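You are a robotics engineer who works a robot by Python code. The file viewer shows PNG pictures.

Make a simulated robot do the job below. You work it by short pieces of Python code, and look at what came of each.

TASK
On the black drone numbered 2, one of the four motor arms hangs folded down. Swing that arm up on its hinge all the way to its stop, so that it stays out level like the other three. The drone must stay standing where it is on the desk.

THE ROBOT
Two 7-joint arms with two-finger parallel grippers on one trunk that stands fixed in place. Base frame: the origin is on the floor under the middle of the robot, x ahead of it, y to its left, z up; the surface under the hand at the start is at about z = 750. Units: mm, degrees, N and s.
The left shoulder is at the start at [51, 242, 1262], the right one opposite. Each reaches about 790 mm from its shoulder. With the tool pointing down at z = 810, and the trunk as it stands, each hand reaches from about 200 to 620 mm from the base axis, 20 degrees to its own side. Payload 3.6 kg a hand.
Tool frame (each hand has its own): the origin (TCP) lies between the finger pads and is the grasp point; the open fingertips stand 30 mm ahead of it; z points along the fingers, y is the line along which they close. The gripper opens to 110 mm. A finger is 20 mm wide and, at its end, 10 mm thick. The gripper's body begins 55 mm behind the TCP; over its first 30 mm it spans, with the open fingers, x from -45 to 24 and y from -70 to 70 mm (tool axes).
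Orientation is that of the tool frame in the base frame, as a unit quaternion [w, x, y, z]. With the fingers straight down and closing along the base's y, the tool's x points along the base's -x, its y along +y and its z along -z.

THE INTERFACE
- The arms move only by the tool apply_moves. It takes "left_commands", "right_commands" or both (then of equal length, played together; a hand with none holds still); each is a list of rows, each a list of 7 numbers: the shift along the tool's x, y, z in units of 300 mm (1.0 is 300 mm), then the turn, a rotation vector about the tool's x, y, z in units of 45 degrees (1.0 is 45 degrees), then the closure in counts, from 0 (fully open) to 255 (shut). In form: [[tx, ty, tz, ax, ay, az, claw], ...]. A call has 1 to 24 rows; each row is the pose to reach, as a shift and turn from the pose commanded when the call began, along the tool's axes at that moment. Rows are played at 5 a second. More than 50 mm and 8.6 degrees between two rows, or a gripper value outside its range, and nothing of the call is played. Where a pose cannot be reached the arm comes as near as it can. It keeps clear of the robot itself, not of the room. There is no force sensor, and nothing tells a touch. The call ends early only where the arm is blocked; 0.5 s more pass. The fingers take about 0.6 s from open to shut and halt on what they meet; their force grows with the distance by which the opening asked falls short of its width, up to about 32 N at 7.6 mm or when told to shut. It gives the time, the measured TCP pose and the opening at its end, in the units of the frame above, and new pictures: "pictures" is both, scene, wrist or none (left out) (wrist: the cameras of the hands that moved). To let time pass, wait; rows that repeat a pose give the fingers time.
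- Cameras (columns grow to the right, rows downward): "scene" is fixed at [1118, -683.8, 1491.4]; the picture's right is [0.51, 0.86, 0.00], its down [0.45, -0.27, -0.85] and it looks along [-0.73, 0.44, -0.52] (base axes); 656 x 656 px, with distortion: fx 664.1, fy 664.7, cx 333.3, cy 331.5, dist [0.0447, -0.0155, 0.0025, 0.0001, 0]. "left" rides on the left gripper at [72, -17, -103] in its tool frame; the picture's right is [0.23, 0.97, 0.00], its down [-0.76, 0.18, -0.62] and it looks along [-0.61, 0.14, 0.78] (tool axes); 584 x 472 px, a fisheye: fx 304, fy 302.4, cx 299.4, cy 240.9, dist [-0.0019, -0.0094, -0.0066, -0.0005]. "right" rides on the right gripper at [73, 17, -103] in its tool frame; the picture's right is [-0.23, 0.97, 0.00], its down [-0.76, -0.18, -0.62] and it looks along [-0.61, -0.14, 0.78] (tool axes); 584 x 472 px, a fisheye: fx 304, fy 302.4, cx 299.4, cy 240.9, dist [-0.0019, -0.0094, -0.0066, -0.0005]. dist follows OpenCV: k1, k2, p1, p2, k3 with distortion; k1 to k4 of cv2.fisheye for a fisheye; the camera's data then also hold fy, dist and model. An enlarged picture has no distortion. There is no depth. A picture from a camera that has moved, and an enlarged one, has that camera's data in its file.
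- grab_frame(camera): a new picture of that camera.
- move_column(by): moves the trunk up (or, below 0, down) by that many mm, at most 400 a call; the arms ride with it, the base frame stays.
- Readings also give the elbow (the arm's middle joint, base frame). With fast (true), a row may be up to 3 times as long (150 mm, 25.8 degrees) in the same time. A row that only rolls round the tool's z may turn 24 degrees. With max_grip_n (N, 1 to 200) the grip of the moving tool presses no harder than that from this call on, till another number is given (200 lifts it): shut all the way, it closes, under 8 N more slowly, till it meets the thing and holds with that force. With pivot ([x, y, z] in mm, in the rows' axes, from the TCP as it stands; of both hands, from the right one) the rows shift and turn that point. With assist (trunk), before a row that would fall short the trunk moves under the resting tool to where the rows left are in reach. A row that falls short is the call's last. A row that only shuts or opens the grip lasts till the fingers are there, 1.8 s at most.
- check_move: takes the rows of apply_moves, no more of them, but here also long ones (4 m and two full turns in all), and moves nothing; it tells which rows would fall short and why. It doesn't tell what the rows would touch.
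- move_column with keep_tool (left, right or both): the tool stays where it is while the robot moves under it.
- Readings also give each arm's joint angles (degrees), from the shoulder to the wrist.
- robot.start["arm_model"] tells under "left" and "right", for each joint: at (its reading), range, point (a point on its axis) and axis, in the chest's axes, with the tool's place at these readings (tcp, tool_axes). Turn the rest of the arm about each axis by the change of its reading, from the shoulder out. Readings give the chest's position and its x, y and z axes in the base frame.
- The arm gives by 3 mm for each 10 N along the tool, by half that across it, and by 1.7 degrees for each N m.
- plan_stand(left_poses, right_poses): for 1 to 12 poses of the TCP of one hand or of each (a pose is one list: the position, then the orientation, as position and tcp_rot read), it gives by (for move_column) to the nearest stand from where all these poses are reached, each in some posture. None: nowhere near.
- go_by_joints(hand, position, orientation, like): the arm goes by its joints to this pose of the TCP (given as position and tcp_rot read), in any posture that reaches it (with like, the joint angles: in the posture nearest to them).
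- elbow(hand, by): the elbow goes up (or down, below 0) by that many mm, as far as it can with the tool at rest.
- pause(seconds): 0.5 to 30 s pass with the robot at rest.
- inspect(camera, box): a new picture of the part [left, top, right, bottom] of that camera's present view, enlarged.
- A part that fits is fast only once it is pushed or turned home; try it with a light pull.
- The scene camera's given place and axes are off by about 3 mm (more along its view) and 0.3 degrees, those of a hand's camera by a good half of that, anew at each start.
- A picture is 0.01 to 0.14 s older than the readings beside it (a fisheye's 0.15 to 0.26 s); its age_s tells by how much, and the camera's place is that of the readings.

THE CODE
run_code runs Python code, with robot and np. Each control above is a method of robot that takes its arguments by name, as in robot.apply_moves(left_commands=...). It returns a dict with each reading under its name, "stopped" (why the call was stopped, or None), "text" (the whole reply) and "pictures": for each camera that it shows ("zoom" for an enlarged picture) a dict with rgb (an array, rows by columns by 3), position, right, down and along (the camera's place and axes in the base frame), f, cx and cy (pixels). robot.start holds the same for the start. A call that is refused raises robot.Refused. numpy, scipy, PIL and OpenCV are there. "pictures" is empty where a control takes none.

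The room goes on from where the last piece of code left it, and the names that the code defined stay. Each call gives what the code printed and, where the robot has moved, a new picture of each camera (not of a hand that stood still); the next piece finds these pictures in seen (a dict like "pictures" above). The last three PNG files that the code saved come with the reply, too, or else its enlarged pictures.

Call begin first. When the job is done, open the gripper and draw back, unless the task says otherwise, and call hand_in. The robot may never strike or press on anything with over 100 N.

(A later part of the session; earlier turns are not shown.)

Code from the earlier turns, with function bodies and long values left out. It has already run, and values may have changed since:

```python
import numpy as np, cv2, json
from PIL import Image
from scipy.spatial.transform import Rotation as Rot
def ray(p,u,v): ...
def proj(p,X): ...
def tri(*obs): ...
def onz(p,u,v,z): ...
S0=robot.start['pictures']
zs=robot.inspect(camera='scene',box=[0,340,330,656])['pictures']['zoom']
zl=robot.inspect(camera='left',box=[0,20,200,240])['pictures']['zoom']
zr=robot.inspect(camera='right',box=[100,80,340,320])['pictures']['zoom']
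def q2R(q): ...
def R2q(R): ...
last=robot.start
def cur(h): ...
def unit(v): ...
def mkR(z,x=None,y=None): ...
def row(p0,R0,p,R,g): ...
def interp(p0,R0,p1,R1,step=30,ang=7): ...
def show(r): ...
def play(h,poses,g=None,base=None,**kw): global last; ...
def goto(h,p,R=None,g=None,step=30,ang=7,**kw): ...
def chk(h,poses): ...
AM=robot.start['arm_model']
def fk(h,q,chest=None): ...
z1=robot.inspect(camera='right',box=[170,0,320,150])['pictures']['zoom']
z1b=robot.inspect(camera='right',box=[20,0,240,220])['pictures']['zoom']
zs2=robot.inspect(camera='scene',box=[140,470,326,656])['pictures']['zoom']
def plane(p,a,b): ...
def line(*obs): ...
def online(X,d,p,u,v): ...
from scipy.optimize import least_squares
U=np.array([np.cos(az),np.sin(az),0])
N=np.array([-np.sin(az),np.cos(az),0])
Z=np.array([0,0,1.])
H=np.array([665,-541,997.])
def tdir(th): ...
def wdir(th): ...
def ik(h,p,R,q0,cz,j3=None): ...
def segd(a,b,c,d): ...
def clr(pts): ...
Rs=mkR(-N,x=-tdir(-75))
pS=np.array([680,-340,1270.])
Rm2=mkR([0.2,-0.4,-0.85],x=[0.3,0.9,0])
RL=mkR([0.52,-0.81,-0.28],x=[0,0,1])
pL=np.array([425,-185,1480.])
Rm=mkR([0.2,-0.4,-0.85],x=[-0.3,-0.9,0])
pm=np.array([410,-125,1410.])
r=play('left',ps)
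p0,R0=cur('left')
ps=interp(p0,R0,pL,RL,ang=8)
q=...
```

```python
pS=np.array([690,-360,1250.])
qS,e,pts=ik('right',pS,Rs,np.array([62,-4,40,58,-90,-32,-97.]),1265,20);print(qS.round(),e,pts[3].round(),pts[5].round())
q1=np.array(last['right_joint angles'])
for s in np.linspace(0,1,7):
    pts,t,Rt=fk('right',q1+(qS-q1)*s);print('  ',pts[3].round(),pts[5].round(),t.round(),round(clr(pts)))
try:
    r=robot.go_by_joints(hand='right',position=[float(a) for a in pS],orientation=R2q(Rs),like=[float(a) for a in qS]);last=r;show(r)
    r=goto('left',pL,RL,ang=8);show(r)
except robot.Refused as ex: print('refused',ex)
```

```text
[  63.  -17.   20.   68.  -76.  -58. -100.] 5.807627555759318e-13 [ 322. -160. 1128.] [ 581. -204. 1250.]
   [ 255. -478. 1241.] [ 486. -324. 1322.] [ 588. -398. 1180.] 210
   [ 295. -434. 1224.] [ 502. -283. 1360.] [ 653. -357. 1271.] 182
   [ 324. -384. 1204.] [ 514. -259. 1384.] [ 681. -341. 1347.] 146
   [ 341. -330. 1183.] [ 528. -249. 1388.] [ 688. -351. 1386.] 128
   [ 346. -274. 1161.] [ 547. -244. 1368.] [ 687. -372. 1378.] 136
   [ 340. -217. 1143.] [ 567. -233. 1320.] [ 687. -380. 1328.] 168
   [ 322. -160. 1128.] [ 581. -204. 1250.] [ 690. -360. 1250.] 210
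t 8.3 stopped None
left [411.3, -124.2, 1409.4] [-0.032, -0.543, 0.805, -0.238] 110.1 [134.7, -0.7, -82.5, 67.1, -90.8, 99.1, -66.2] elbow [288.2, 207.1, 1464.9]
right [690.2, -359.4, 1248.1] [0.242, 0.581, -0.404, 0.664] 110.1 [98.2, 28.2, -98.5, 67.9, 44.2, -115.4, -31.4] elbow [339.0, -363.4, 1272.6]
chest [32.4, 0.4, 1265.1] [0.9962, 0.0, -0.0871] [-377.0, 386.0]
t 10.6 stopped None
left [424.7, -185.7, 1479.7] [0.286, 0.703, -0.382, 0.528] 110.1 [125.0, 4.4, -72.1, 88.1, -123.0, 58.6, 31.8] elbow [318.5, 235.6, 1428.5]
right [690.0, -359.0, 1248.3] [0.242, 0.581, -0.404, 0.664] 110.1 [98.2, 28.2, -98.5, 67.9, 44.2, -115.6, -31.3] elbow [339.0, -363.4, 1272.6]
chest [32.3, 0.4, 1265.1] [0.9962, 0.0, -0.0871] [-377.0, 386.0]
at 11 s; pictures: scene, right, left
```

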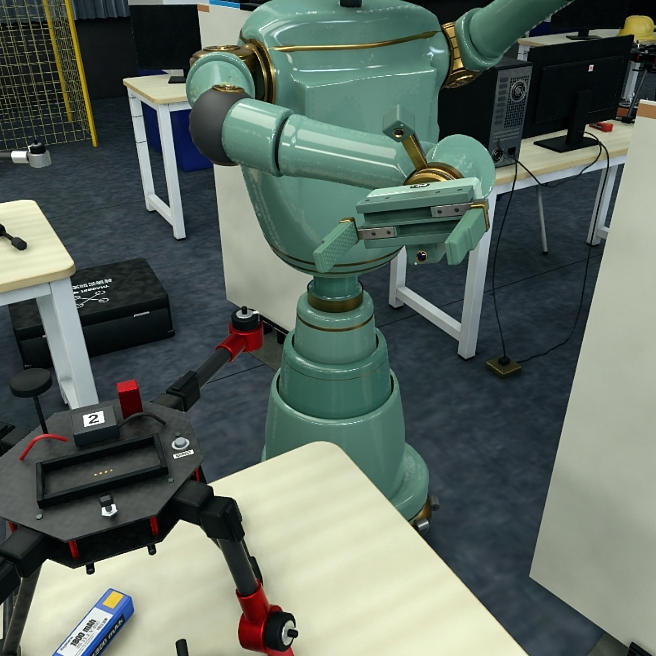

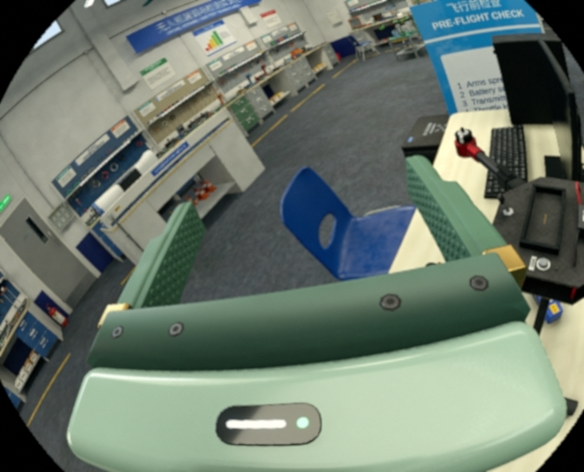

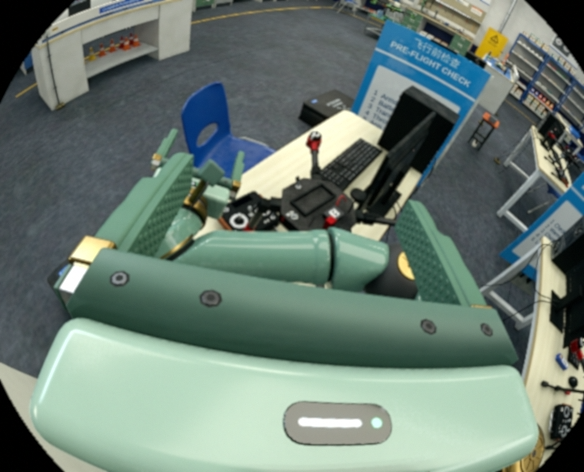

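```python
print(r['text'])
r=robot.elbow(hand='right',by=-160);last=r;print(r['text'])
```

```text
t: 10.6
left_position: [424.7, -185.7, 1479.7]
left_tcp_rot: [0.286, 0.703, -0.382, 0.528]
left_opening: 110.1
left_joint angles: [125.0, 4.4, -72.1, 88.1, -123.0, 58.6, 31.8]
left_elbow: [318.5, 235.6, 1428.5]
right_position: [690.0, -359.0, 1248.3]
right_tcp_rot: [0.242, 0.581, -0.404, 0.664]
right_opening: 110.1
right_joint angles: [98.2, 28.2, -98.5, 67.9, 44.2, -115.6, -31.3]
right_elbow: [339.0, -363.4, 1272.6]
left joints allow a turn about the tool's z of: [210.0, -170.0]
trunk travel left (down, up): [-377.0, 386.0]
chest position: [32.3, 0.4, 1265.1]
chest axes: [[0.9962, 0.0, -0.0871], [0.0, 1.0, 0.0003], [0.0871, -0.0003, 0.9962]]
t: 12.7
left_position: [425.0, -185.7, 1479.5]
left_tcp_rot: [0.286, 0.702, -0.384, 0.527]
left_opening: 110.1
left_joint angles: [125.0, 4.4, -72.1, 88.1, -122.9, 58.6, 31.6]
left_elbow: [317.6, 236.2, 1426.5]
right_position: [690.1, -359.4, 1248.3]
right_tcp_rot: [0.242, 0.58, -0.406, 0.664]
right_opening: 110.1
right_joint angles: [62.5, 5.4, -16.2, 68.0, -33.8, -87.3, -83.5]
right_elbow: [328.0, -262.6, 1118.9]
trunk travel left (down, up): [-377.0, 386.0]
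chest position: [32.1, 0.1, 1265.0]
chest axes: [[0.9962, 0.0, -0.0874], [0.0001, 1.0, 0.0003], [0.0874, -0.0003, 0.9962]]
at 13 s; pictures: scene
```

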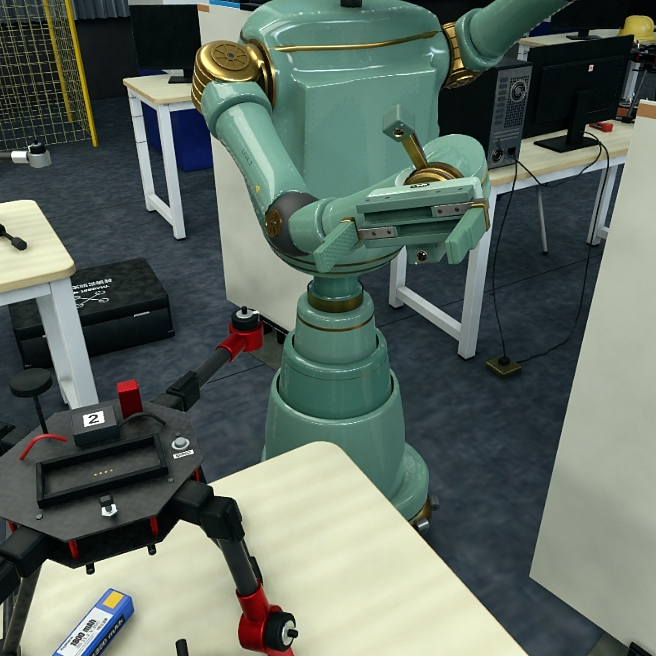

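```python
r=robot.move_column(by=50);last=r;show(r)
dz=np.array([0,0,315.])
def fork(th,r_,azd,off=0,dn=0):
    a=np.radians(azd)
    return H+r_*tdir(th)+off*wdir(th)+dn*N,mkR([np.cos(a),np.sin(a),0],y=np.cross(-N,-tdir(th)))
def rep():
    pts=fk('right',last['right_joint angles'])[0]
    print(last['stopped'],last['right_position'],last['right_joint angles'],last['right_elbow'],'clr if lowered',round(clr(pts-dz)),last['chest position'])
p,R=fork(-75,110,-55,15,90)
goto('right',p+dz,R);rep()
p,R=fork(-75,110,-55,15,0)
goto('right',p+dz,R);rep()
for a,b in((-75,-50),(-50,-25),(-25,0)):
    ps=[fork(th,110,np.interp(th,[-75,0],[-55,-47]),15,0) for th in np.linspace(a,b,6)[1:]]
    play('right',[(p+dz,R) for p,R in ps]);rep()
```

```text
t 13.9 stopped None
left [426.1, -185.0, 1529.3] [0.286, 0.703, -0.383, 0.527] 110.1 [119.5, 2.9, -68.0, 86.0, -125.9, 62.1, 26.7] elbow [315.9, 232.0, 1459.5]
right [690.2, -358.8, 1299.8] [0.241, 0.58, -0.405, 0.664] 110.1 [62.2, 2.6, -12.3, 63.7, -39.6, -82.9, -84.4] elbow [322.7, -251.0, 1177.0]
chest [21.1, -0.2, 1313.2] [0.9983, 0.0, -0.0588] [-427.0, 336.0]
None [647.8, -444.8, 1206.8] [45.6, 13.3, -9.2, 75.7, -37.2, -75.6, -82.9] [267.3, -311.0, 1105.5] clr if lowered 135 [21.3, -1.7, 1314.0]
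None [700.0, -514.0, 1212.4] [59.9, 18.1, -12.6, 48.4, -41.9, -62.8, -74.7] [305.5, -336.8, 1171.7] clr if lowered 95 [21.1, -1.3, 1314.0]
None [733.8, -495.1, 1237.0] [69.2, 14.2, -12.5, 35.0, -48.8, -56.6, -48.2] [330.9, -310.0, 1213.6] clr if lowered 73 [21.4, -1.4, 1314.0]
None [750.6, -481.1, 1279.9] [75.5, 12.0, -9.6, 30.8, -49.7, -52.7, -29.0] [343.2, -302.9, 1247.6] clr if lowered 58 [21.3, -1.5, 1314.0]
None [756.1, -477.4, 1326.6] [79.4, 11.3, -5.6, 31.8, -48.5, -50.0, -13.7] [345.4, -301.5, 1268.9] clr if lowered 48 [21.4, -1.4, 1314.0]
at 21 s; pictures: scene, right, left
```

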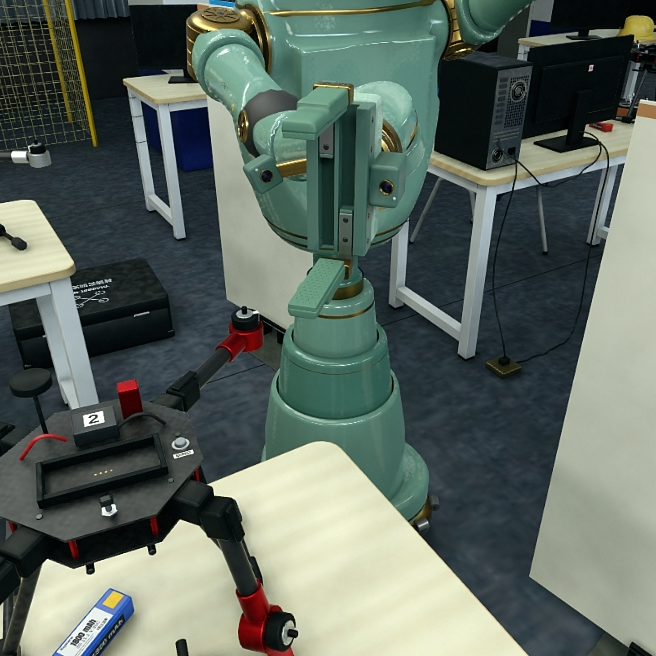

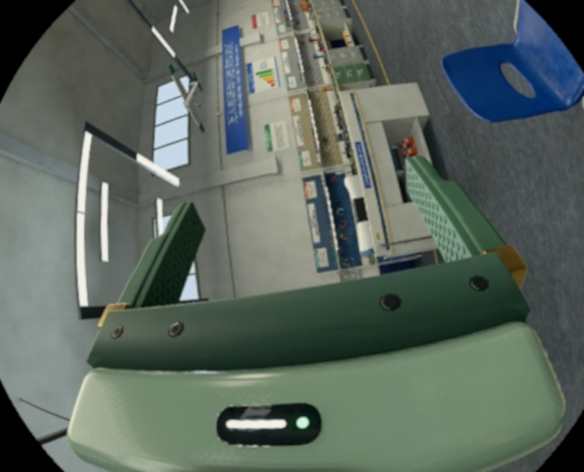

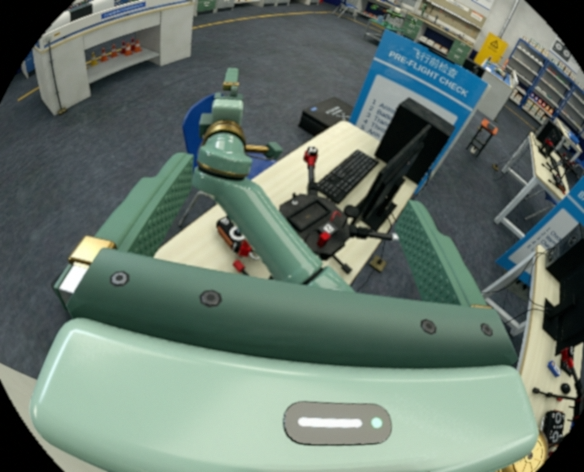

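```python
goto('right',[715,-350,1290],Rs);rep()
r=robot.move_column(by=-130);last=r;show(r)
print(clr(fk('right',last['right_joint angles'])[0]))
```

```text
None [713.7, -348.2, 1289.2] [67.3, 1.0, -14.4, 51.1, -42.2, -81.2, -77.0] [334.3, -235.9, 1202.6] clr if lowered 140 [21.3, -1.3, 1314.0]
t 25.7 stopped None
left [421.9, -186.1, 1401.9] [0.287, 0.704, -0.381, 0.525] 110.1 [124.7, 2.5, -64.8, 91.4, -130.9, 68.2, 30.2] elbow [349.4, 227.5, 1329.8]
right [713.7, -349.4, 1162.4] [0.242, 0.578, -0.406, 0.665] 110.1 [65.1, 0.3, -10.2, 66.4, -42.9, -82.6, -85.5] elbow [350.9, -234.5, 1032.3]
chest [53.0, -1.1, 1185.0] [0.9888, 0.0, -0.1494] [-297.0, 466.0]
115.11586710246002
at 26 s; pictures: scene, right, left
```

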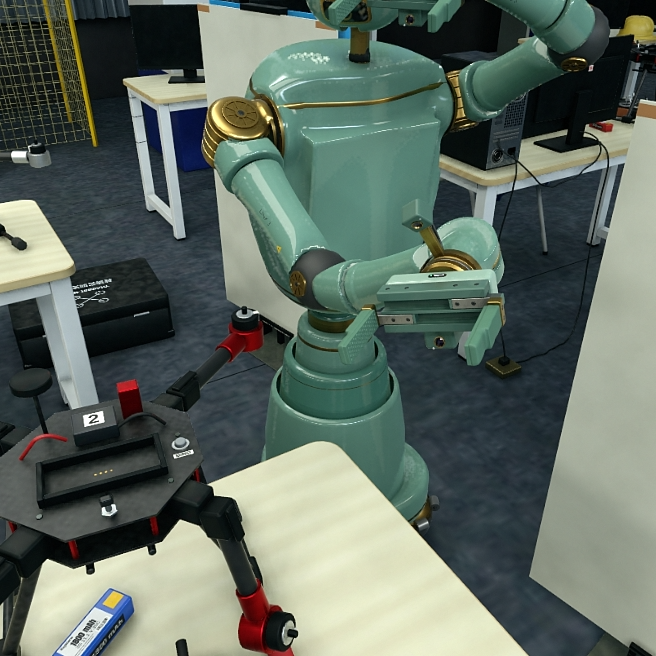

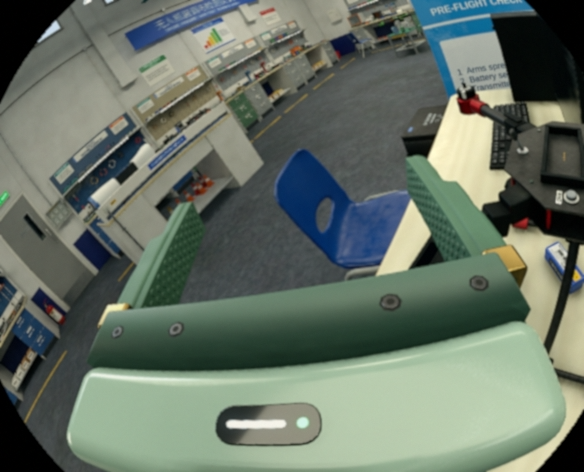

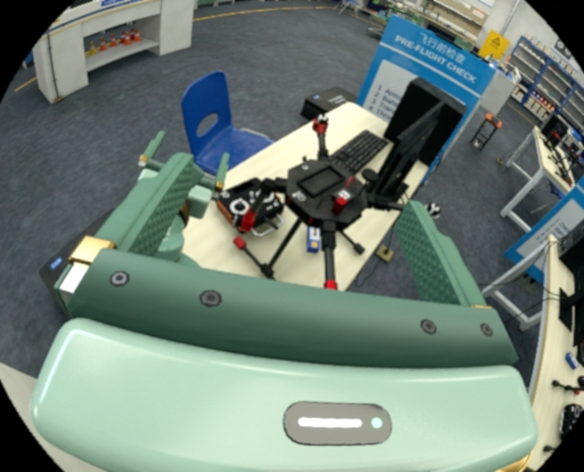

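```python
zl2=robot.inspect(camera='left',box=[220,160,330,270])['pictures']['zoom']
zl2b=robot.inspect(camera='left',box=[220,100,450,330])['pictures']['zoom']
def chest(cz):
    x=np.interp(cz,[985,1065,1185,1265,1314],[114,88,53,32,21]);a=np.radians(np.interp(cz,[985,1065,1185,1265,1314],[18.5,14.5,8.6,5,3.4]))
    return np.array([x,-1,cz]),Rot.from_rotvec([0,a,0]).as_matrix()
def ik(h,p,R,q0,ch,j3=None):
    rg=np.array(AM[h]['range'])
    def f(q):
        pts,t,Rt=fk(h,q,ch)
        e=np.r_[t-p,200*Rot.from_matrix(R.T@Rt).as_rotvec()]
        return np.r_[e,(q[2]-j3)*0.3] if j3 is not None else np.r_[e,(q-q0)*0.005]
    s=least_squares(f,np.clip(q0,rg[:,0]+1,rg[:,1]-1),bounds=(rg[:,0],rg[:,1]))
    return s.x,np.linalg.norm(s.fun[:6]),fk(h,s.x,ch)[0]
def deskclr(pts):
    A=np.vstack([np.linspace(pts[1],pts[3],30),np.linspace(pts[3],pts[5],30)])
    c=np.clip(A,[365,-2000,0],[950,-245,752]);return np.linalg.norm(A-c,axis=1).min()
for cz in (1100,1065,1030):
    q=np.array(last['right_joint angles']);print(cz)
    for args in ((-75,110,-55,15,90),(-75,110,-55,15,0),(-40,110,-55,15,0),(0,110,-55,15,0),(0,110,-55,15,90)):
        q,e,pts=ik('right',*fork(*args),q,chest(cz),-10)
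        print('  ',args,q.round(),round(e,1),pts[3].round(),'motor',round(clr(pts)),'desk',round(deskclr(pts)))
```

```text
1100
   (-75, 110, -55, 15, 90) [ 39.  15. -10.  83. -42. -76. -72.] 0.0 [ 258. -318.  838.] motor 115 desk 105
   (-75, 110, -55, 15, 0) [ 51.  20. -10.  61. -45. -63. -67.] 0.0 [ 303. -343.  882.] motor 77 desk 133
   (-40, 110, -55, 15, 0) [ 62.  14. -10.  51. -49. -63. -34.] 0.0 [ 345. -316.  919.] motor 61 desk 168
   (0, 110, -55, 15, 0) [ 68.  14. -10.  54. -42. -67.  -4.] 0.0 [ 364. -312.  948.] motor 46 desk 196
   (0, 110, -55, 15, 90) [ 57.   8. -10.  77. -39. -80. -10.] 0.0 [ 333. -283.  894.] motor 95 desk 145
1065
   (-75, 110, -55, 15, 90) [ 41.  17. -10.  90. -36. -80. -78.] 0.0 [ 267. -327.  805.] motor 128 desk 81
   (-75, 110, -55, 15, 0) [ 52.  22. -10.  70. -37. -68. -74.] 0.0 [ 306. -355.  846.] motor 100 desk 103
   (-40, 110, -55, 15, 0) [ 62.  16. -10.  61. -41. -67. -42.] 0.0 [ 350. -324.  880.] motor 83 desk 129
   (0, 110, -55, 15, 0) [ 70.  15. -10.  61. -36. -70. -10.] 0.0 [ 374. -319.  915.] motor 60 desk 163
   (0, 110, -55, 15, 90) [ 60.   9. -10.  82. -34. -84. -14.] 0.0 [ 348. -286.  865.] motor 108 desk 115
1030
   (-75, 110, -55, 15, 90) [ 44.  18. -10.  96. -30. -85. -82.] 0.0 [ 281. -336.  774.] motor 139 desk 56
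   (-75, 110, -55, 15, 0) [ 53.  24. -10.  77. -30. -72. -80.] 0.0 [ 313. -367.  814.] motor 120 desk 74
   (-40, 110, -55, 15, 0) [ 64.  18. -10.  68. -35. -71. -48.] 0.0 [ 359. -333.  846.] motor 107 desk 94
   (0, 110, -55, 15, 0) [ 73.  16. -10.  66. -31. -74. -15.] 0.0 [ 386. -325.  885.] motor 80 desk 133
   (0, 110, -55, 15, 90) [ 64.  10. -10.  87. -30. -87. -19.] 0.0 [ 366. -290.  839.] motor 122 desk 87
at 26 s; pictures: 046_zoom.png, 047_zoom.png
```

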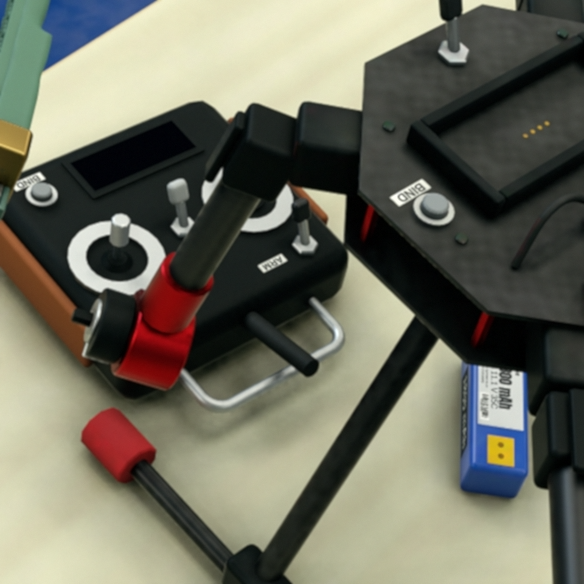

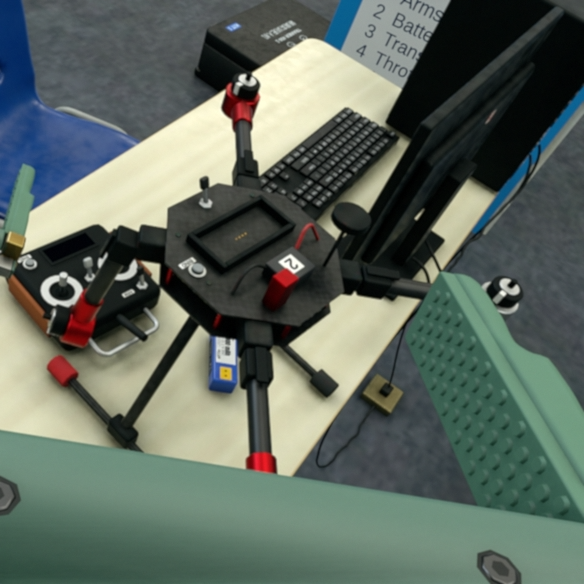

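```python
r=robot.elbow(hand='left',by=50);last=r;show(r)
r=robot.move_column(by=-75);last=r;show(r)
print(clr(fk('right',last['right_joint angles'])[0]))
if np.hypot(423-last['left_elbow'][0],310-last['left_elbow'][1])>110:
    r=robot.move_column(by=-70);last=r;show(r)
    pts=fk('right',last['right_joint angles'])[0];print(clr(pts),deskclr(pts))
```

```text
t 26.6 stopped None
left [424.5, -184.3, 1400.2] [0.288, 0.704, -0.381, 0.525] 110.1 [137.2, 6.4, -79.5, 91.3, -116.6, 52.1, 40.5] elbow [317.2, 248.3, 1378.5]
right [715.3, -350.3, 1159.5] [0.242, 0.578, -0.407, 0.665] 110.1 [65.1, 0.3, -10.2, 66.5, -42.9, -82.6, -85.6] elbow [349.5, -239.9, 1031.7]
chest [54.6, 0.8, 1182.3] [0.9885, 0.0, -0.1511] [-297.0, 466.0]
t 28.1 stopped None
left [423.0, -185.3, 1328.0] [0.287, 0.705, -0.381, 0.525] 110.1 [134.5, 4.0, -68.2, 95.1, -128.3, 66.3, 37.2] elbow [360.4, 234.9, 1277.4]
right [713.5, -349.3, 1087.3] [0.243, 0.577, -0.409, 0.664] 110.1 [64.8, -1.5, -7.4, 76.3, -43.8, -83.5, -91.2] elbow [360.6, -230.3, 935.2]
chest [80.9, -0.2, 1108.8] [0.9742, 0.0, -0.2256] [-222.0, 541.0]
129.16723940549136
at 28 s; pictures: scene, right, left
```

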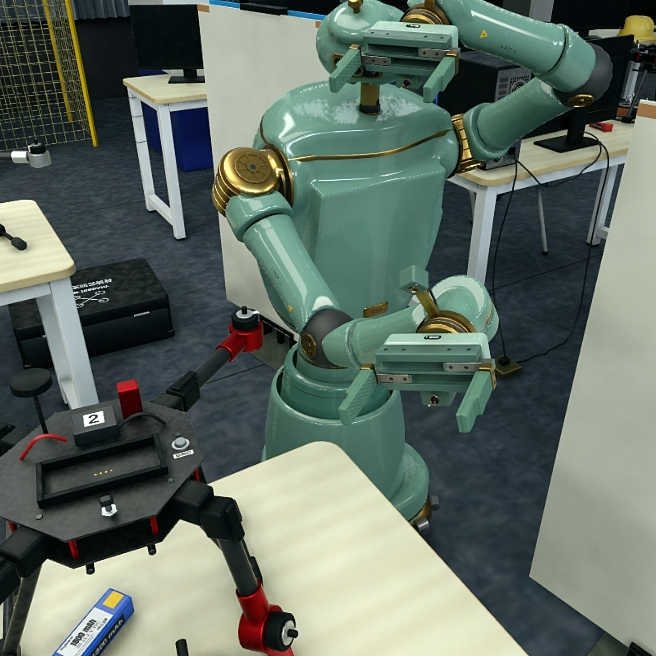

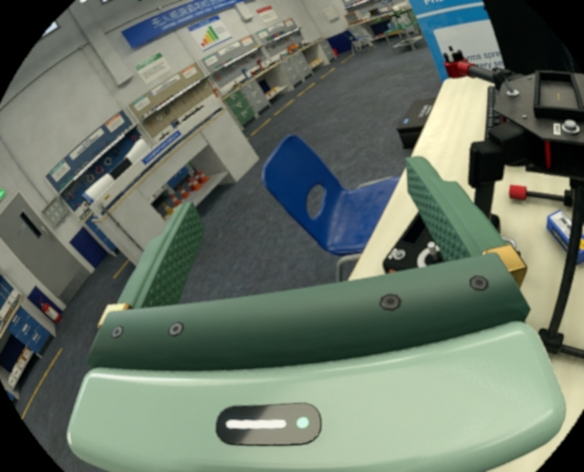

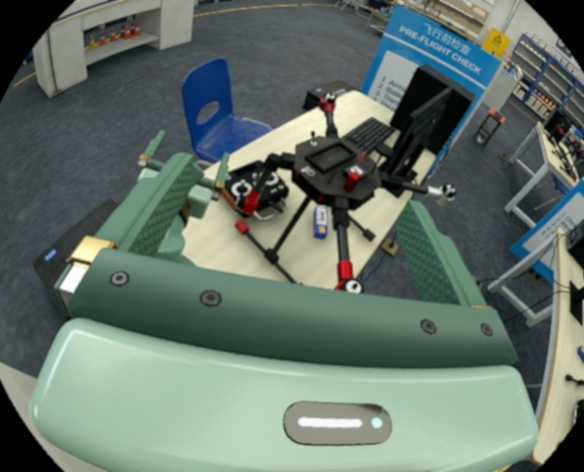

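```python
RL=mkR([0.52,-0.76,-0.40],x=[0,0,1]);pL=np.array([490,-275,1310.])
p0,R0=cur('left');ps=interp(p0,R0,pL,RL,ang=8);c=chk('left',ps)
if 'every row' in c['text']:
    r=play('left',ps);show(r)
    if np.hypot(423-last['left_elbow'][0],310-last['left_elbow'][1])>115:
        r=robot.move_column(by=-60);last=r;show(r)
        pts=fk('right',last['right_joint angles'])[0];print(clr(pts),deskclr(pts))
```

```text
every row is in reach
t 30.0 stopped None
left [491.2, -275.3, 1309.4] [0.254, 0.738, -0.391, 0.488] 110.1 [134.6, -16.0, -71.1, 60.0, -118.5, 62.9, 17.7] elbow [344.1, 132.4, 1266.3]
right [715.8, -348.8, 1084.8] [0.244, 0.578, -0.408, 0.663] 110.1 [64.7, -1.4, -7.4, 76.3, -43.9, -83.5, -91.2] elbow [360.6, -230.3, 935.2]
chest [81.5, -1.1, 1108.5] [0.974, 0.0, -0.2265] [-222.0, 541.0]
t 31.3 stopped None
left [490.1, -276.0, 1250.1] [0.256, 0.737, -0.393, 0.487] 110.1 [142.1, -14.5, -73.4, 65.1, -117.5, 62.5, 23.7] elbow [363.2, 137.3, 1216.6]
right [713.7, -348.2, 1027.4] [0.239, 0.577, -0.41, 0.665] 110.1 [64.8, -3.3, -5.1, 84.9, -44.6, -83.2, -96.4] elbow [374.6, -223.6, 851.8]
chest [106.2, -0.4, 1048.3] [0.9549, 0.0, -0.2969] [-162.0, 601.0]
158.28858991221307 104.85347567332157
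at 31 s; pictures: scene, right, left
```

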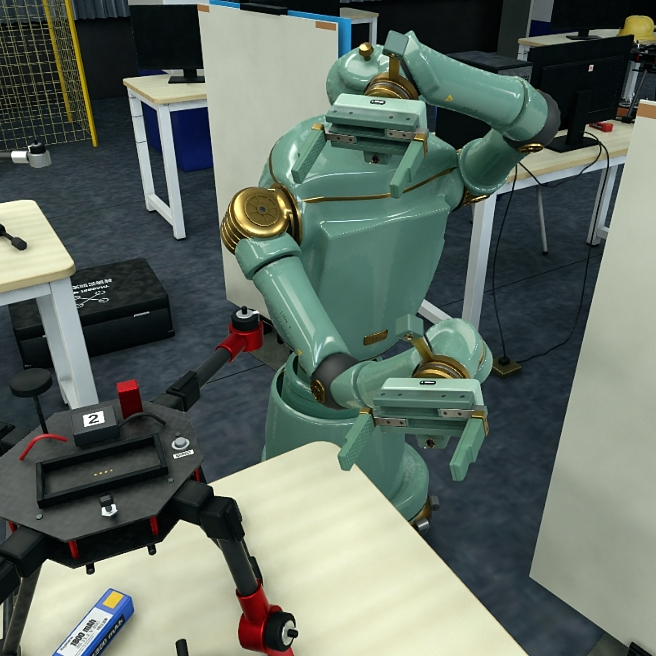

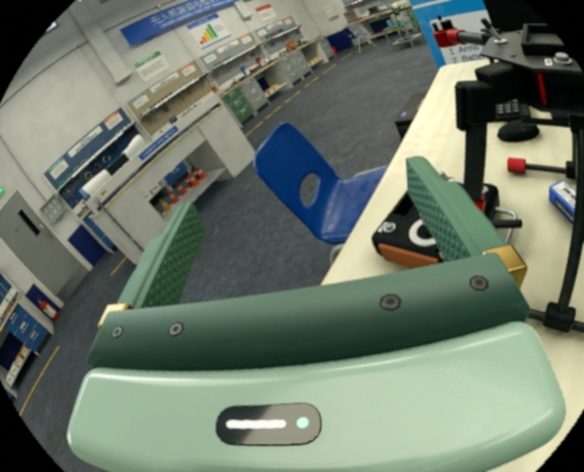

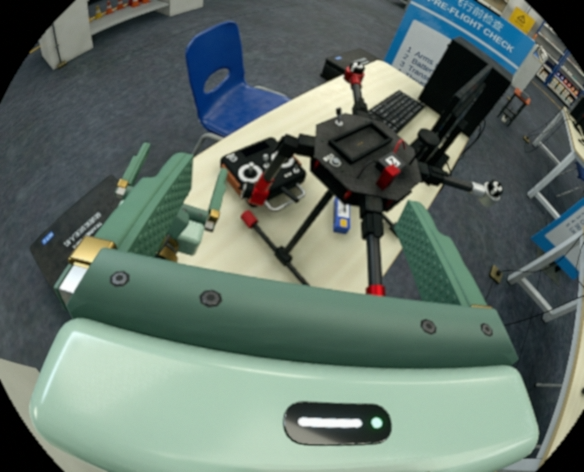

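```python
def chnow(): return np.array(last['chest position']),np.array(last['chest axes']).T
def rep():
    pts=fk('right',last['right_joint angles'])[0]
    print(last['stopped'],last['right_position'],last['right_opening'],last['right_joint angles'],last['right_elbow'],'motor',round(clr(pts)),'desk',round(deskclr(pts)),last['chest position'])
q=np.array(last['right_joint angles'])
pV=H+U*65+N*130-Z*35;RV=mkR(-N,x=Z)
for p,R in [(pV,RV)]+[fork(*a) for a in ((-75,110,-55,15,60),(-75,110,-55,15,0),(-40,110,-55,15,0),(0,110,-55,15,0),(0,110,-55,15,90))]:
    q,e,pts=ik('right',p,R,q,chnow(),-8)
    print('  ',p.round(),q.round(),round(e,1),pts[3].round(),'motor',round(clr(pts)),'desk',round(deskclr(pts)))
goto('right',pV,RV,step=20);rep()
zA=robot.inspect(camera='right',box=[270,0,500,230])['pictures']['zoom']
zl3=robot.inspect(camera='left',box=[235,115,335,215])['pictures']['zoom']
```

```text
[ 644. -397.  962.] [  48.    9.   -8.  103.  -33.  -88. -108.] 0.0 [ 306. -287.  791.] motor 135 desk 67
   [ 666. -467.  895.] [ 45.  19.  -8.  91. -32. -79. -81.] 0.0 [ 287. -342.  794.] motor 129 desk 67
   [ 700. -516.  895.] [ 52.  23.  -8.  78. -33. -70. -79.] 0.0 [ 311. -361.  821.] motor 116 desk 80
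   [ 742. -487.  938.] [ 62.  17.  -8.  69. -37. -70. -48.] 0.0 [ 357. -329.  851.] motor 104 desk 99
   [ 755. -478. 1012.] [ 71.  16.  -8.  69. -33. -73. -15.] 0.0 [ 385. -321.  887.] motor 79 desk 135
   [ 703. -404. 1012.] [ 62.   8.  -8.  88. -33. -85. -19.] 0.0 [ 362. -283.  843.] motor 123 desk 91
None [644.5, -399.5, 962.0] 110.1 [46.8, 5.3, -4.4, 103.8, -37.6, -83.0, -112.5] [303.3, -268.4, 787.5] motor 143 desk 63 [108.7, 0.5, 1048.2]
at 33 s; pictures: scene, right, 056_zoom.png, 057_zoom.png
```

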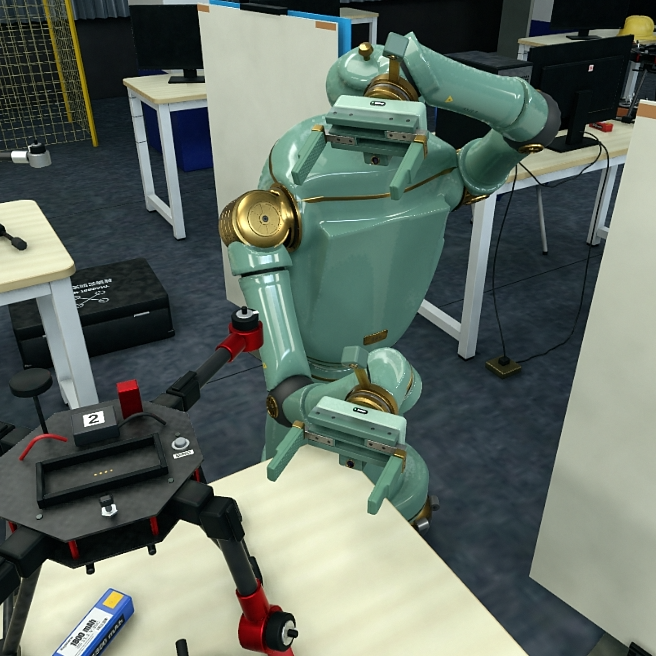

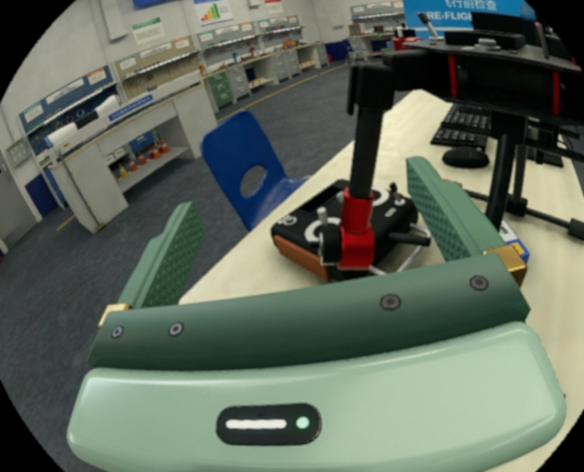

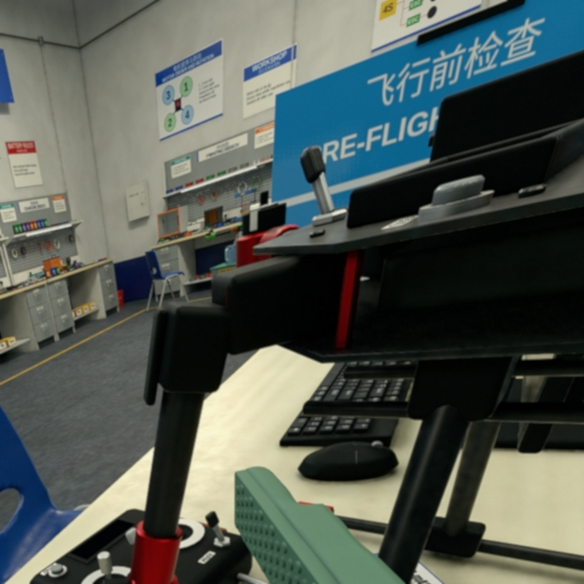

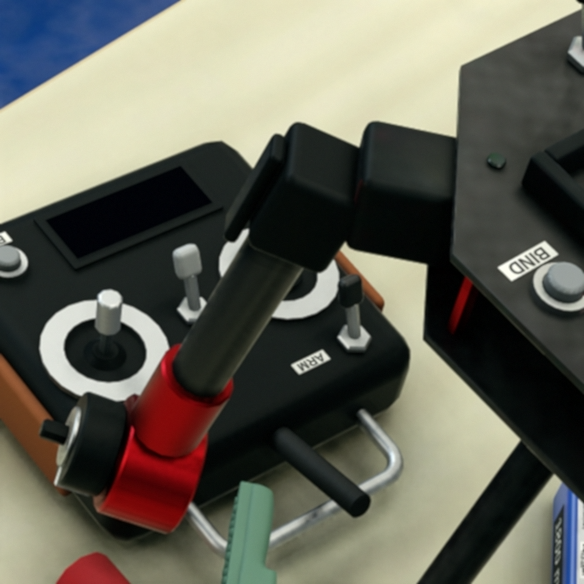

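```python
zB=robot.inspect(camera='right',box=[325,30,445,150])['pictures']['zoom']
zC=robot.inspect(camera='right',box=[290,150,420,280])['pictures']['zoom']
PV=seen['right']
X,d,res=line((z1,(331,408),(351,285)),(zs2,(316,255),(379,425)),(zA,(181,400),(163,520)),(zl3,(268,268),(203,365)))
print(X,d,res,np.degrees(np.arcsin(d[2])),np.degrees(np.arctan2(d[1],d[0])))
print('tip',tri((zs2,549,577),(z1,447,206),(zl3,43,429),(zl2,75,314)))
print('bind',tri((zs,356,217),(z1,114,464),(zl3,566,278),(zA,459,182)))
print('screw',tri((zs2,108,40),(z1,205,528),(zl3,496,160),(zA,317,232)))
def projN(p,P):
    X=P-p['position'];c=np.stack([X@p['right'],X@p['down'],X@p['along']],-1)
    f=p['f'];fy=p.get('fy',f);m=p.get('model')
    if m=='fisheye':
        r=np.hypot(c[...,0],c[...,1]);th=np.arctan2(r,c[...,2]);k=p['dist']
        td=th*(1+k[0]*th**2+k[1]*th**4+k[2]*th**6+k[3]*th**8);x,y=c[...,0]/r*td,c[...,1]/r*td
    else: x,y=c[...,0]/c[...,2],c[...,1]/c[...,2]
    return p['cx']+f*x,p['cy']+fy*y
def rect(p,ur,zr_,n=0,s=6,gam=0.5,grid=10):
    us=np.arange(ur[0],ur[1],1/s);zz=np.arange(zr_[1],zr_[0],-1/s)
    P=np.array([H[0],H[1],0])+us[None,:,None]*U+zz[:,None,None]*Z+n*N
    x,y=projN(p,P);im=cv2.remap(p['rgb'],x.astype('f4'),y.astype('f4'),cv2.INTER_CUBIC)
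    im=((im/255.)**gam*255).astype('u1');ov=im.copy()
    for u in range(int(np.ceil(ur[0]/grid))*grid,ur[1],grid):
        cv2.line(ov,(int((u-ur[0])*s),0),(int((u-ur[0])*s),9999),(0,255,255),1);cv2.putText(im,str(u),(int((u-ur[0])*s)+2,12),0,0.35,(255,255,0))
    for z in range(int(np.ceil(zr_[0]/grid))*grid,zr_[1],grid):
        cv2.line(ov,(0,int((zr_[1]-z)*s)),(9999,int((zr_[1]-z)*s)),(0,255,255),1);cv2.putText(im,str(z),(0,int((zr_[1]-z)*s)-2),0,0.35,(255,255,0))
    return cv2.addWeighted(im,0.8,ov,0.2,0)
Image.fromarray(rect(zB,(-60,50),(940,1040),14,7)).save('a.png')
Image.fromarray(rect(PV,(-100,120),(790,1040),0,3,grid=20)).save('b.png')
```

```text
[ 675.38 -534.24  947.2 ] [-0.21 -0.12  0.97] [-0.87  0.01  1.45 -0.58] 75.61773098063554 -149.90244847312897
tip (array([ 727.6 , -491.75,  852.6 ]), array([3.42, 3.96, 3.85, 2.69]))
bind (array([ 578.21, -544.08, 1024.84]), array([4.13, 0.96, 2.84, 1.98]))
screw (array([ 622.64, -570.61, 1019.71]), array([3.67, 2.11, 3.18, 2.67]))
at 33 s; pictures: a.png, b.png
```

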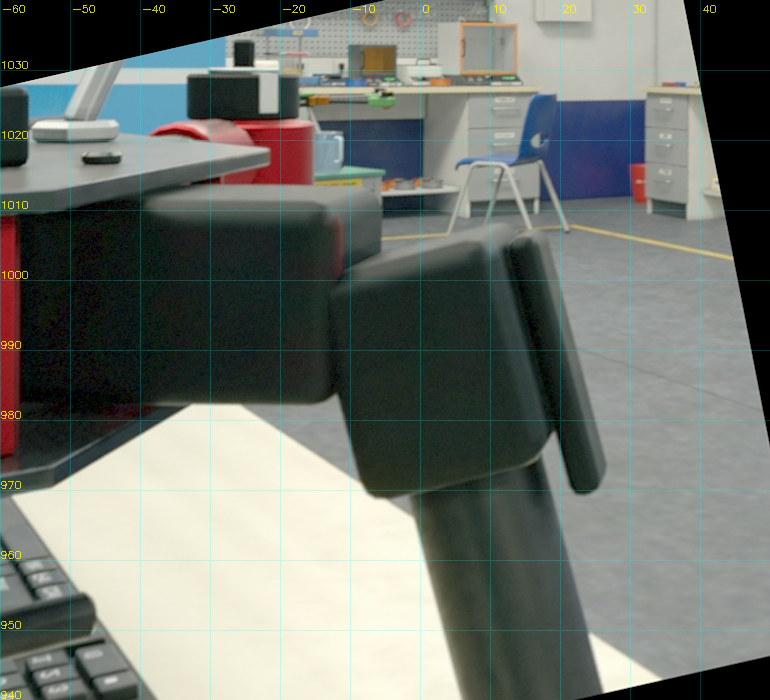

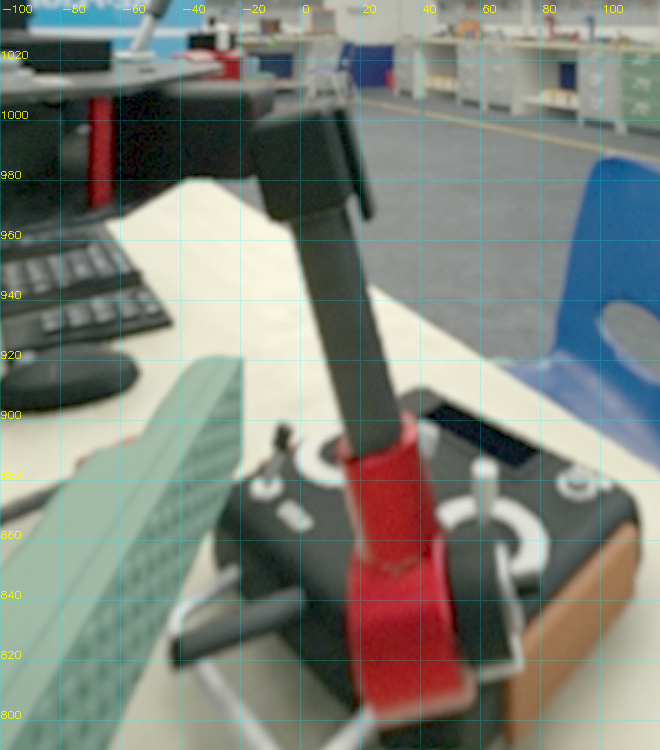

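```python
def loc(P): P=np.array(P)-H;return np.array([P@U,P@N,P[2]+H[2]])
print('stick',loc(tri((zl3,109,297),(z1,408,325),(zA,104,556))[0]))
print('toggle',loc(tri((zl3,350,281),(z1,251,372),(zA,212,515))[0]))
Xl,dl,res=line((z1,(85,10),(56,280)),(zl2,(425,328),(272,568)),(zA,(445,415),(402,555)),(z1b,(457,190),(437,395)))
print(res)
for z in (800,830,860,890,920): print('leg',loc(Xl+dl*(z-Xl[2])/dl[2]))
PL=robot.grab_frame(camera='left')['pictures']['left']
print('far motor',tri((zl2b,246,80),(PL,358,65),(PV,400,29)))
print('near motor',tri((S0['scene'],244,309),(zl,323,347),(zr,507,190)))
print('rear motor',tri((zl2b,508,283),(S0['right'],14,181),(PL,492,187),(z1b,25,540)))
def scn(): return robot.inspect(camera='scene',box=[0,290,366,656])['pictures']['zoom']
ref=scn()
feat={'label':(510,-614,1039),'bind':(577,-544,1025),'toggle':(641,-634,1030),'nearmotor':(380,-378,1030),'gps':(484,-661,1092),'batt':(528,-640,783)}
def track(im=None):
    im=im or scn();out={}
    a=cv2.cvtColor(ref['rgb'],cv2.COLOR_RGB2GRAY).astype('f4');b=cv2.cvtColor(im['rgb'],cv2.COLOR_RGB2GRAY).astype('f4')
    for k,P in feat.items():
        x,y=proj(ref,P).round().astype(int);w=16;s=min(25,y-w,x-w)
        T=a[y-w:y+w,x-w:x+w];W=b[y-w-s:y+w+s,x-w-s:x+w+s]
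        m=cv2.matchTemplate(W,T,cv2.TM_CCOEFF_NORMED);j,i=np.unravel_index(m.argmax(),m.shape)
        def sub(l,c,r): return 0.5*(l-r)/(l-2*c+r)
        dx=i-s+(sub(*m[j,i-1:i+2]) if 0<i<m.shape[1]-1 else 0);dy=j-s+(sub(*m[j-1:j+2,i]) if 0<j<m.shape[0]-1 else 0)
        k_=(np.array(P)-ref['position'])@ref['along']/ref['f']
        out[k]=(round(float(dx*k_),1),round(float(dy*k_),1),round(float(m.max()),2))
    print('shift mm (right,down,score)',out)
print({k:proj(ref,P).round() for k,P in feat.items()})
track()
```

```text
stick [ 68.34 -92.93 823.39]
toggle [ -33.62 -127.5   823.62]
[0.76 2.35 0.59 2.16]
leg [-35.03 115.34 800.  ]
leg [-45.85 101.41 830.  ]
leg [-56.66  87.49 860.  ]
leg [-67.47  73.56 890.  ]
leg [-78.29  59.63 920.  ]
far motor (array([ 734.01, -862.91, 1025.45]), array([2.72, 2.32, 4.98]))
near motor (array([ 377.84, -377.73, 1038.42]), array([4.61, 4.84, 0.29]))
rear motor (array([ 311.01, -801.64, 1024.24]), array([ 1.15,  6.09, 11.91,  6.13]))
{'label': array([170., 234.]), 'bind': array([325., 276.]), 'toggle': array([199., 401.]), 'nearmotor': array([442.,  49.]), 'gps': array([ 57., 163.]), 'batt': array([208., 554.])}
shift mm (right,down,score) {'label': (-0.0, 0.0, 1.0), 'bind': (0.0, -0.0, 1.0), 'toggle': (0.0, 0.0, 1.0), 'nearmotor': (0.0, 0.0, 1.0), 'gps': (0.0, 0.0, 0.99), 'batt': (0.0, 0.0, 1.0)}
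at 33 s; pictures: 062_zoom.png, 063_zoom.png
```

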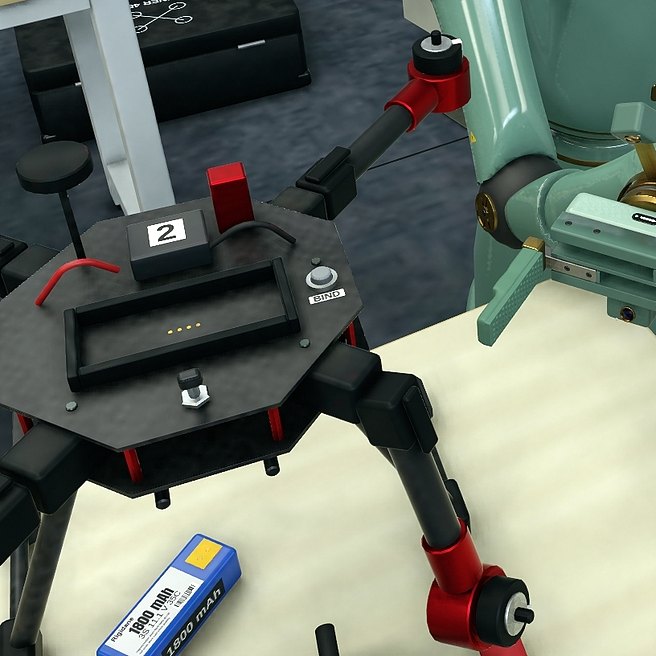

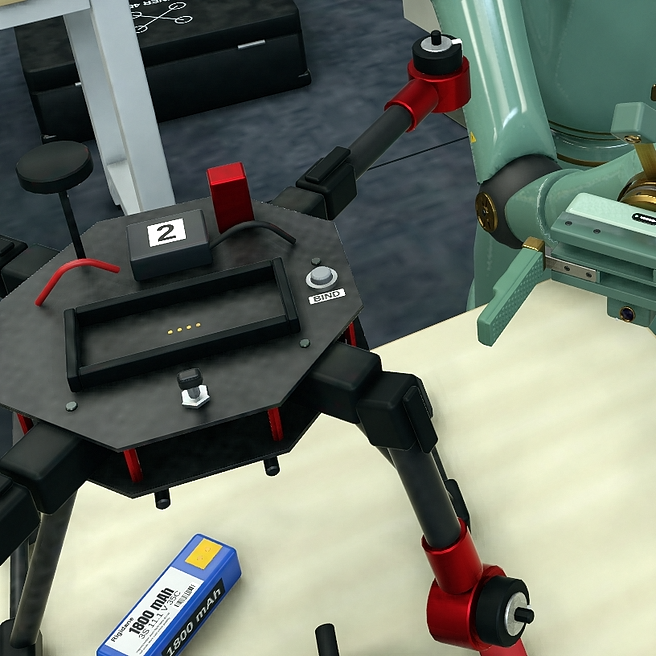

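```python
print('desk edge',onz(zr,0,208,750),onz(zr,300,128,750),onz(zr,584,60,750),onz(zl,0,228,750),onz(zl,480,366,750))
az=np.radians(36.3);U=np.array([np.cos(az),np.sin(az),0]);N=np.array([-np.sin(az),np.cos(az),0])
H=np.array([663.4,-542.1,996.]);AZ=-53.7;RR=122
G=79
p,R=fork(-75.4,RR,AZ,14,60)
goto('right',p+Z*30+N*25,R,g=G,step=20);rep()
```

```text
desk edge [ 371.67 -895.77  750.  ] [ 370.92 -569.35  750.  ] [ 375.96 -307.09  750.  ] [  377.04 -1016.95   750.  ] [ 377.24 -294.53  750.  ]
None [647.7, -448.2, 910.0] 76.1 [41.6, 8.7, 1.5, 99.4, -39.1, -71.4, -95.6] [280.6, -291.6, 775.0] motor 138 desk 59 [108.7, 0.5, 1048.2]
at 34 s; pictures: scene, right
```

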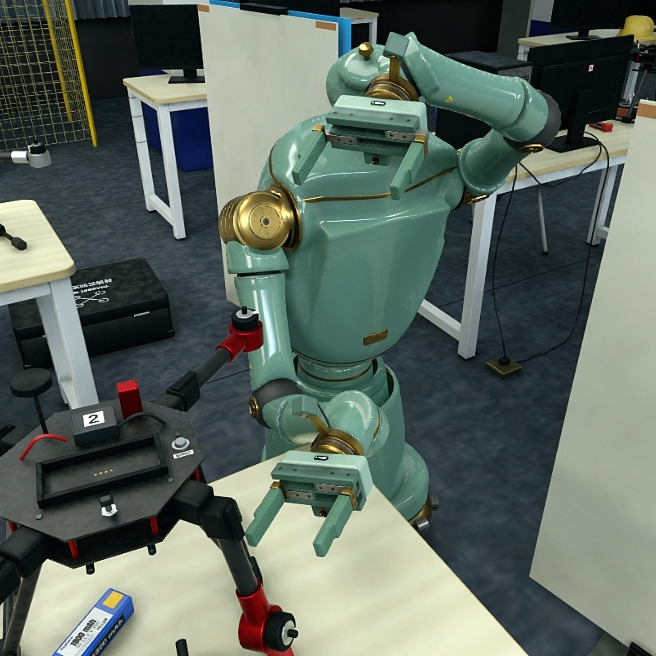

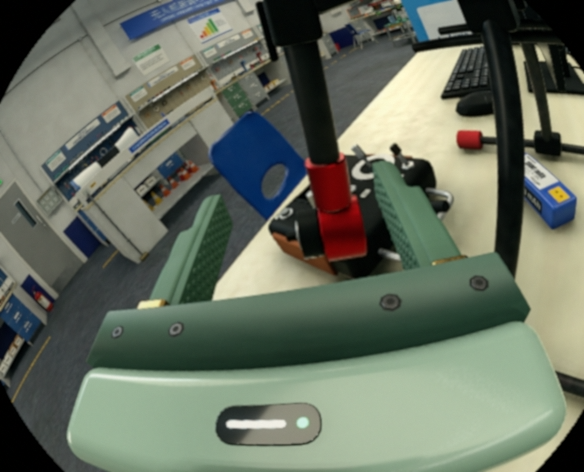

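```python
P=seen['right']
for r_ in (25,104,122,146,168): print(r_,proj(P,H+r_*tdir(-75.4)))
p,R=fork(-75.4,RR,AZ,14,40)
goto('right',p+Z*5,R,step=12);rep()
p,R=fork(-75.4,RR,AZ,14,0)
goto('right',p,R,step=10);rep()
track()
```

```text
25 [302.92  40.57]
104 [328.81 156.45]
122 [333.34 179.49]
146 [338.62 207.56]
168 [342.75 230.64]
None [674.5, -482.7, 886.5] 76.1 [44.7, 12.4, 2.1, 88.2, -41.7, -65.4, -89.5] [292.5, -309.2, 787.3] motor 141 desk 57 [108.8, 0.3, 1048.1]
None [701.1, -516.2, 880.6] 76.1 [49.3, 16.1, 2.0, 78.3, -42.5, -60.1, -86.5] [308.4, -327.2, 801.7] motor 133 desk 65 [108.8, 0.4, 1048.1]
shift mm (right,down,score) {'label': (-0.0, 0.0, 1.0), 'bind': (0.0, -0.0, 1.0), 'toggle': (0.0, 0.0, 1.0), 'nearmotor': (0.0, 0.0, 0.99), 'gps': (0.0, 0.0, 0.99), 'batt': (-0.0, 0.0, 0.99)}
at 37 s; pictures: scene, right, 068_zoom.png
```

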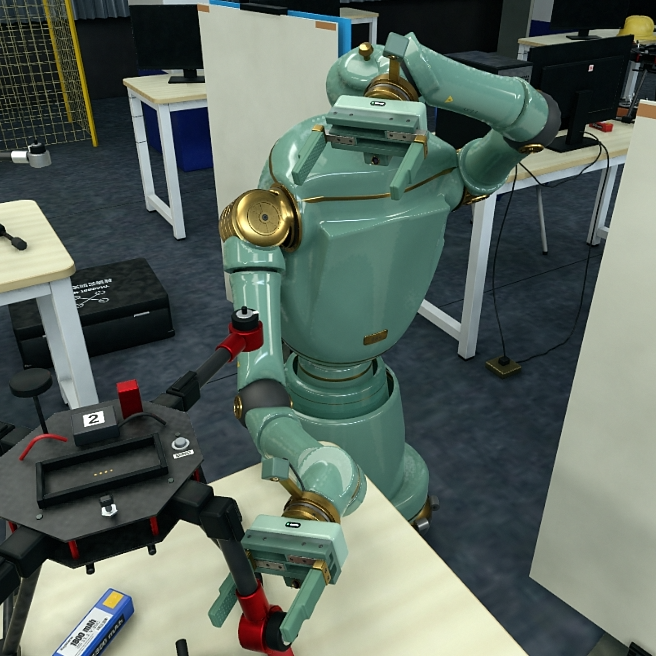

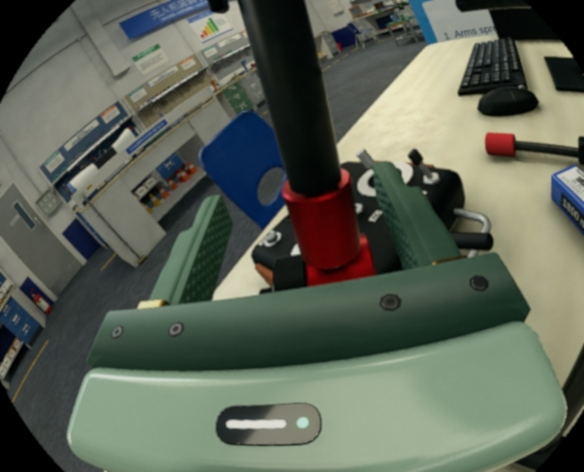

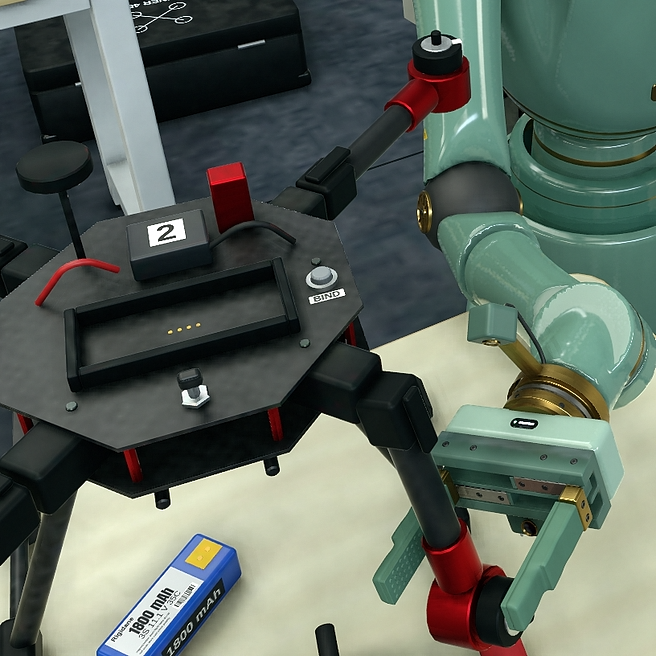

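```python
OFF=25
def arc(a,b,dth=2.0,off=None):
    off=OFF if off is None else off
    n=max(1,int(np.ceil(abs(b-a)/dth)))
    return [fork(th,RR,AZ,off,0) for th in np.linspace(a,b,n+1)[1:]]
ps=[fork(-75.4,RR,AZ,o,0) for o in (18,22,25)]+arc(-75.4,-67,1.5)
play('right',ps);rep();track()
```

```text
None [718.3, -500.0, 891.6] 76.4 [53.4, 13.1, 2.2, 74.7, -45.2, -60.0, -79.5] [328.8, -311.7, 814.1] motor 133 desk 70 [108.8, 0.0, 1048.1]
shift mm (right,down,score) {'label': (8.5, 2.5, 0.93), 'bind': (8.7, 2.8, 0.98), 'toggle': (8.1, 3.1, 0.99), 'nearmotor': (9.5, 2.2, 0.96), 'gps': (8.6, 2.3, 0.98), 'batt': (0.0, 0.0, 0.99)}
at 39 s; pictures: scene, right, 071_zoom.png
```

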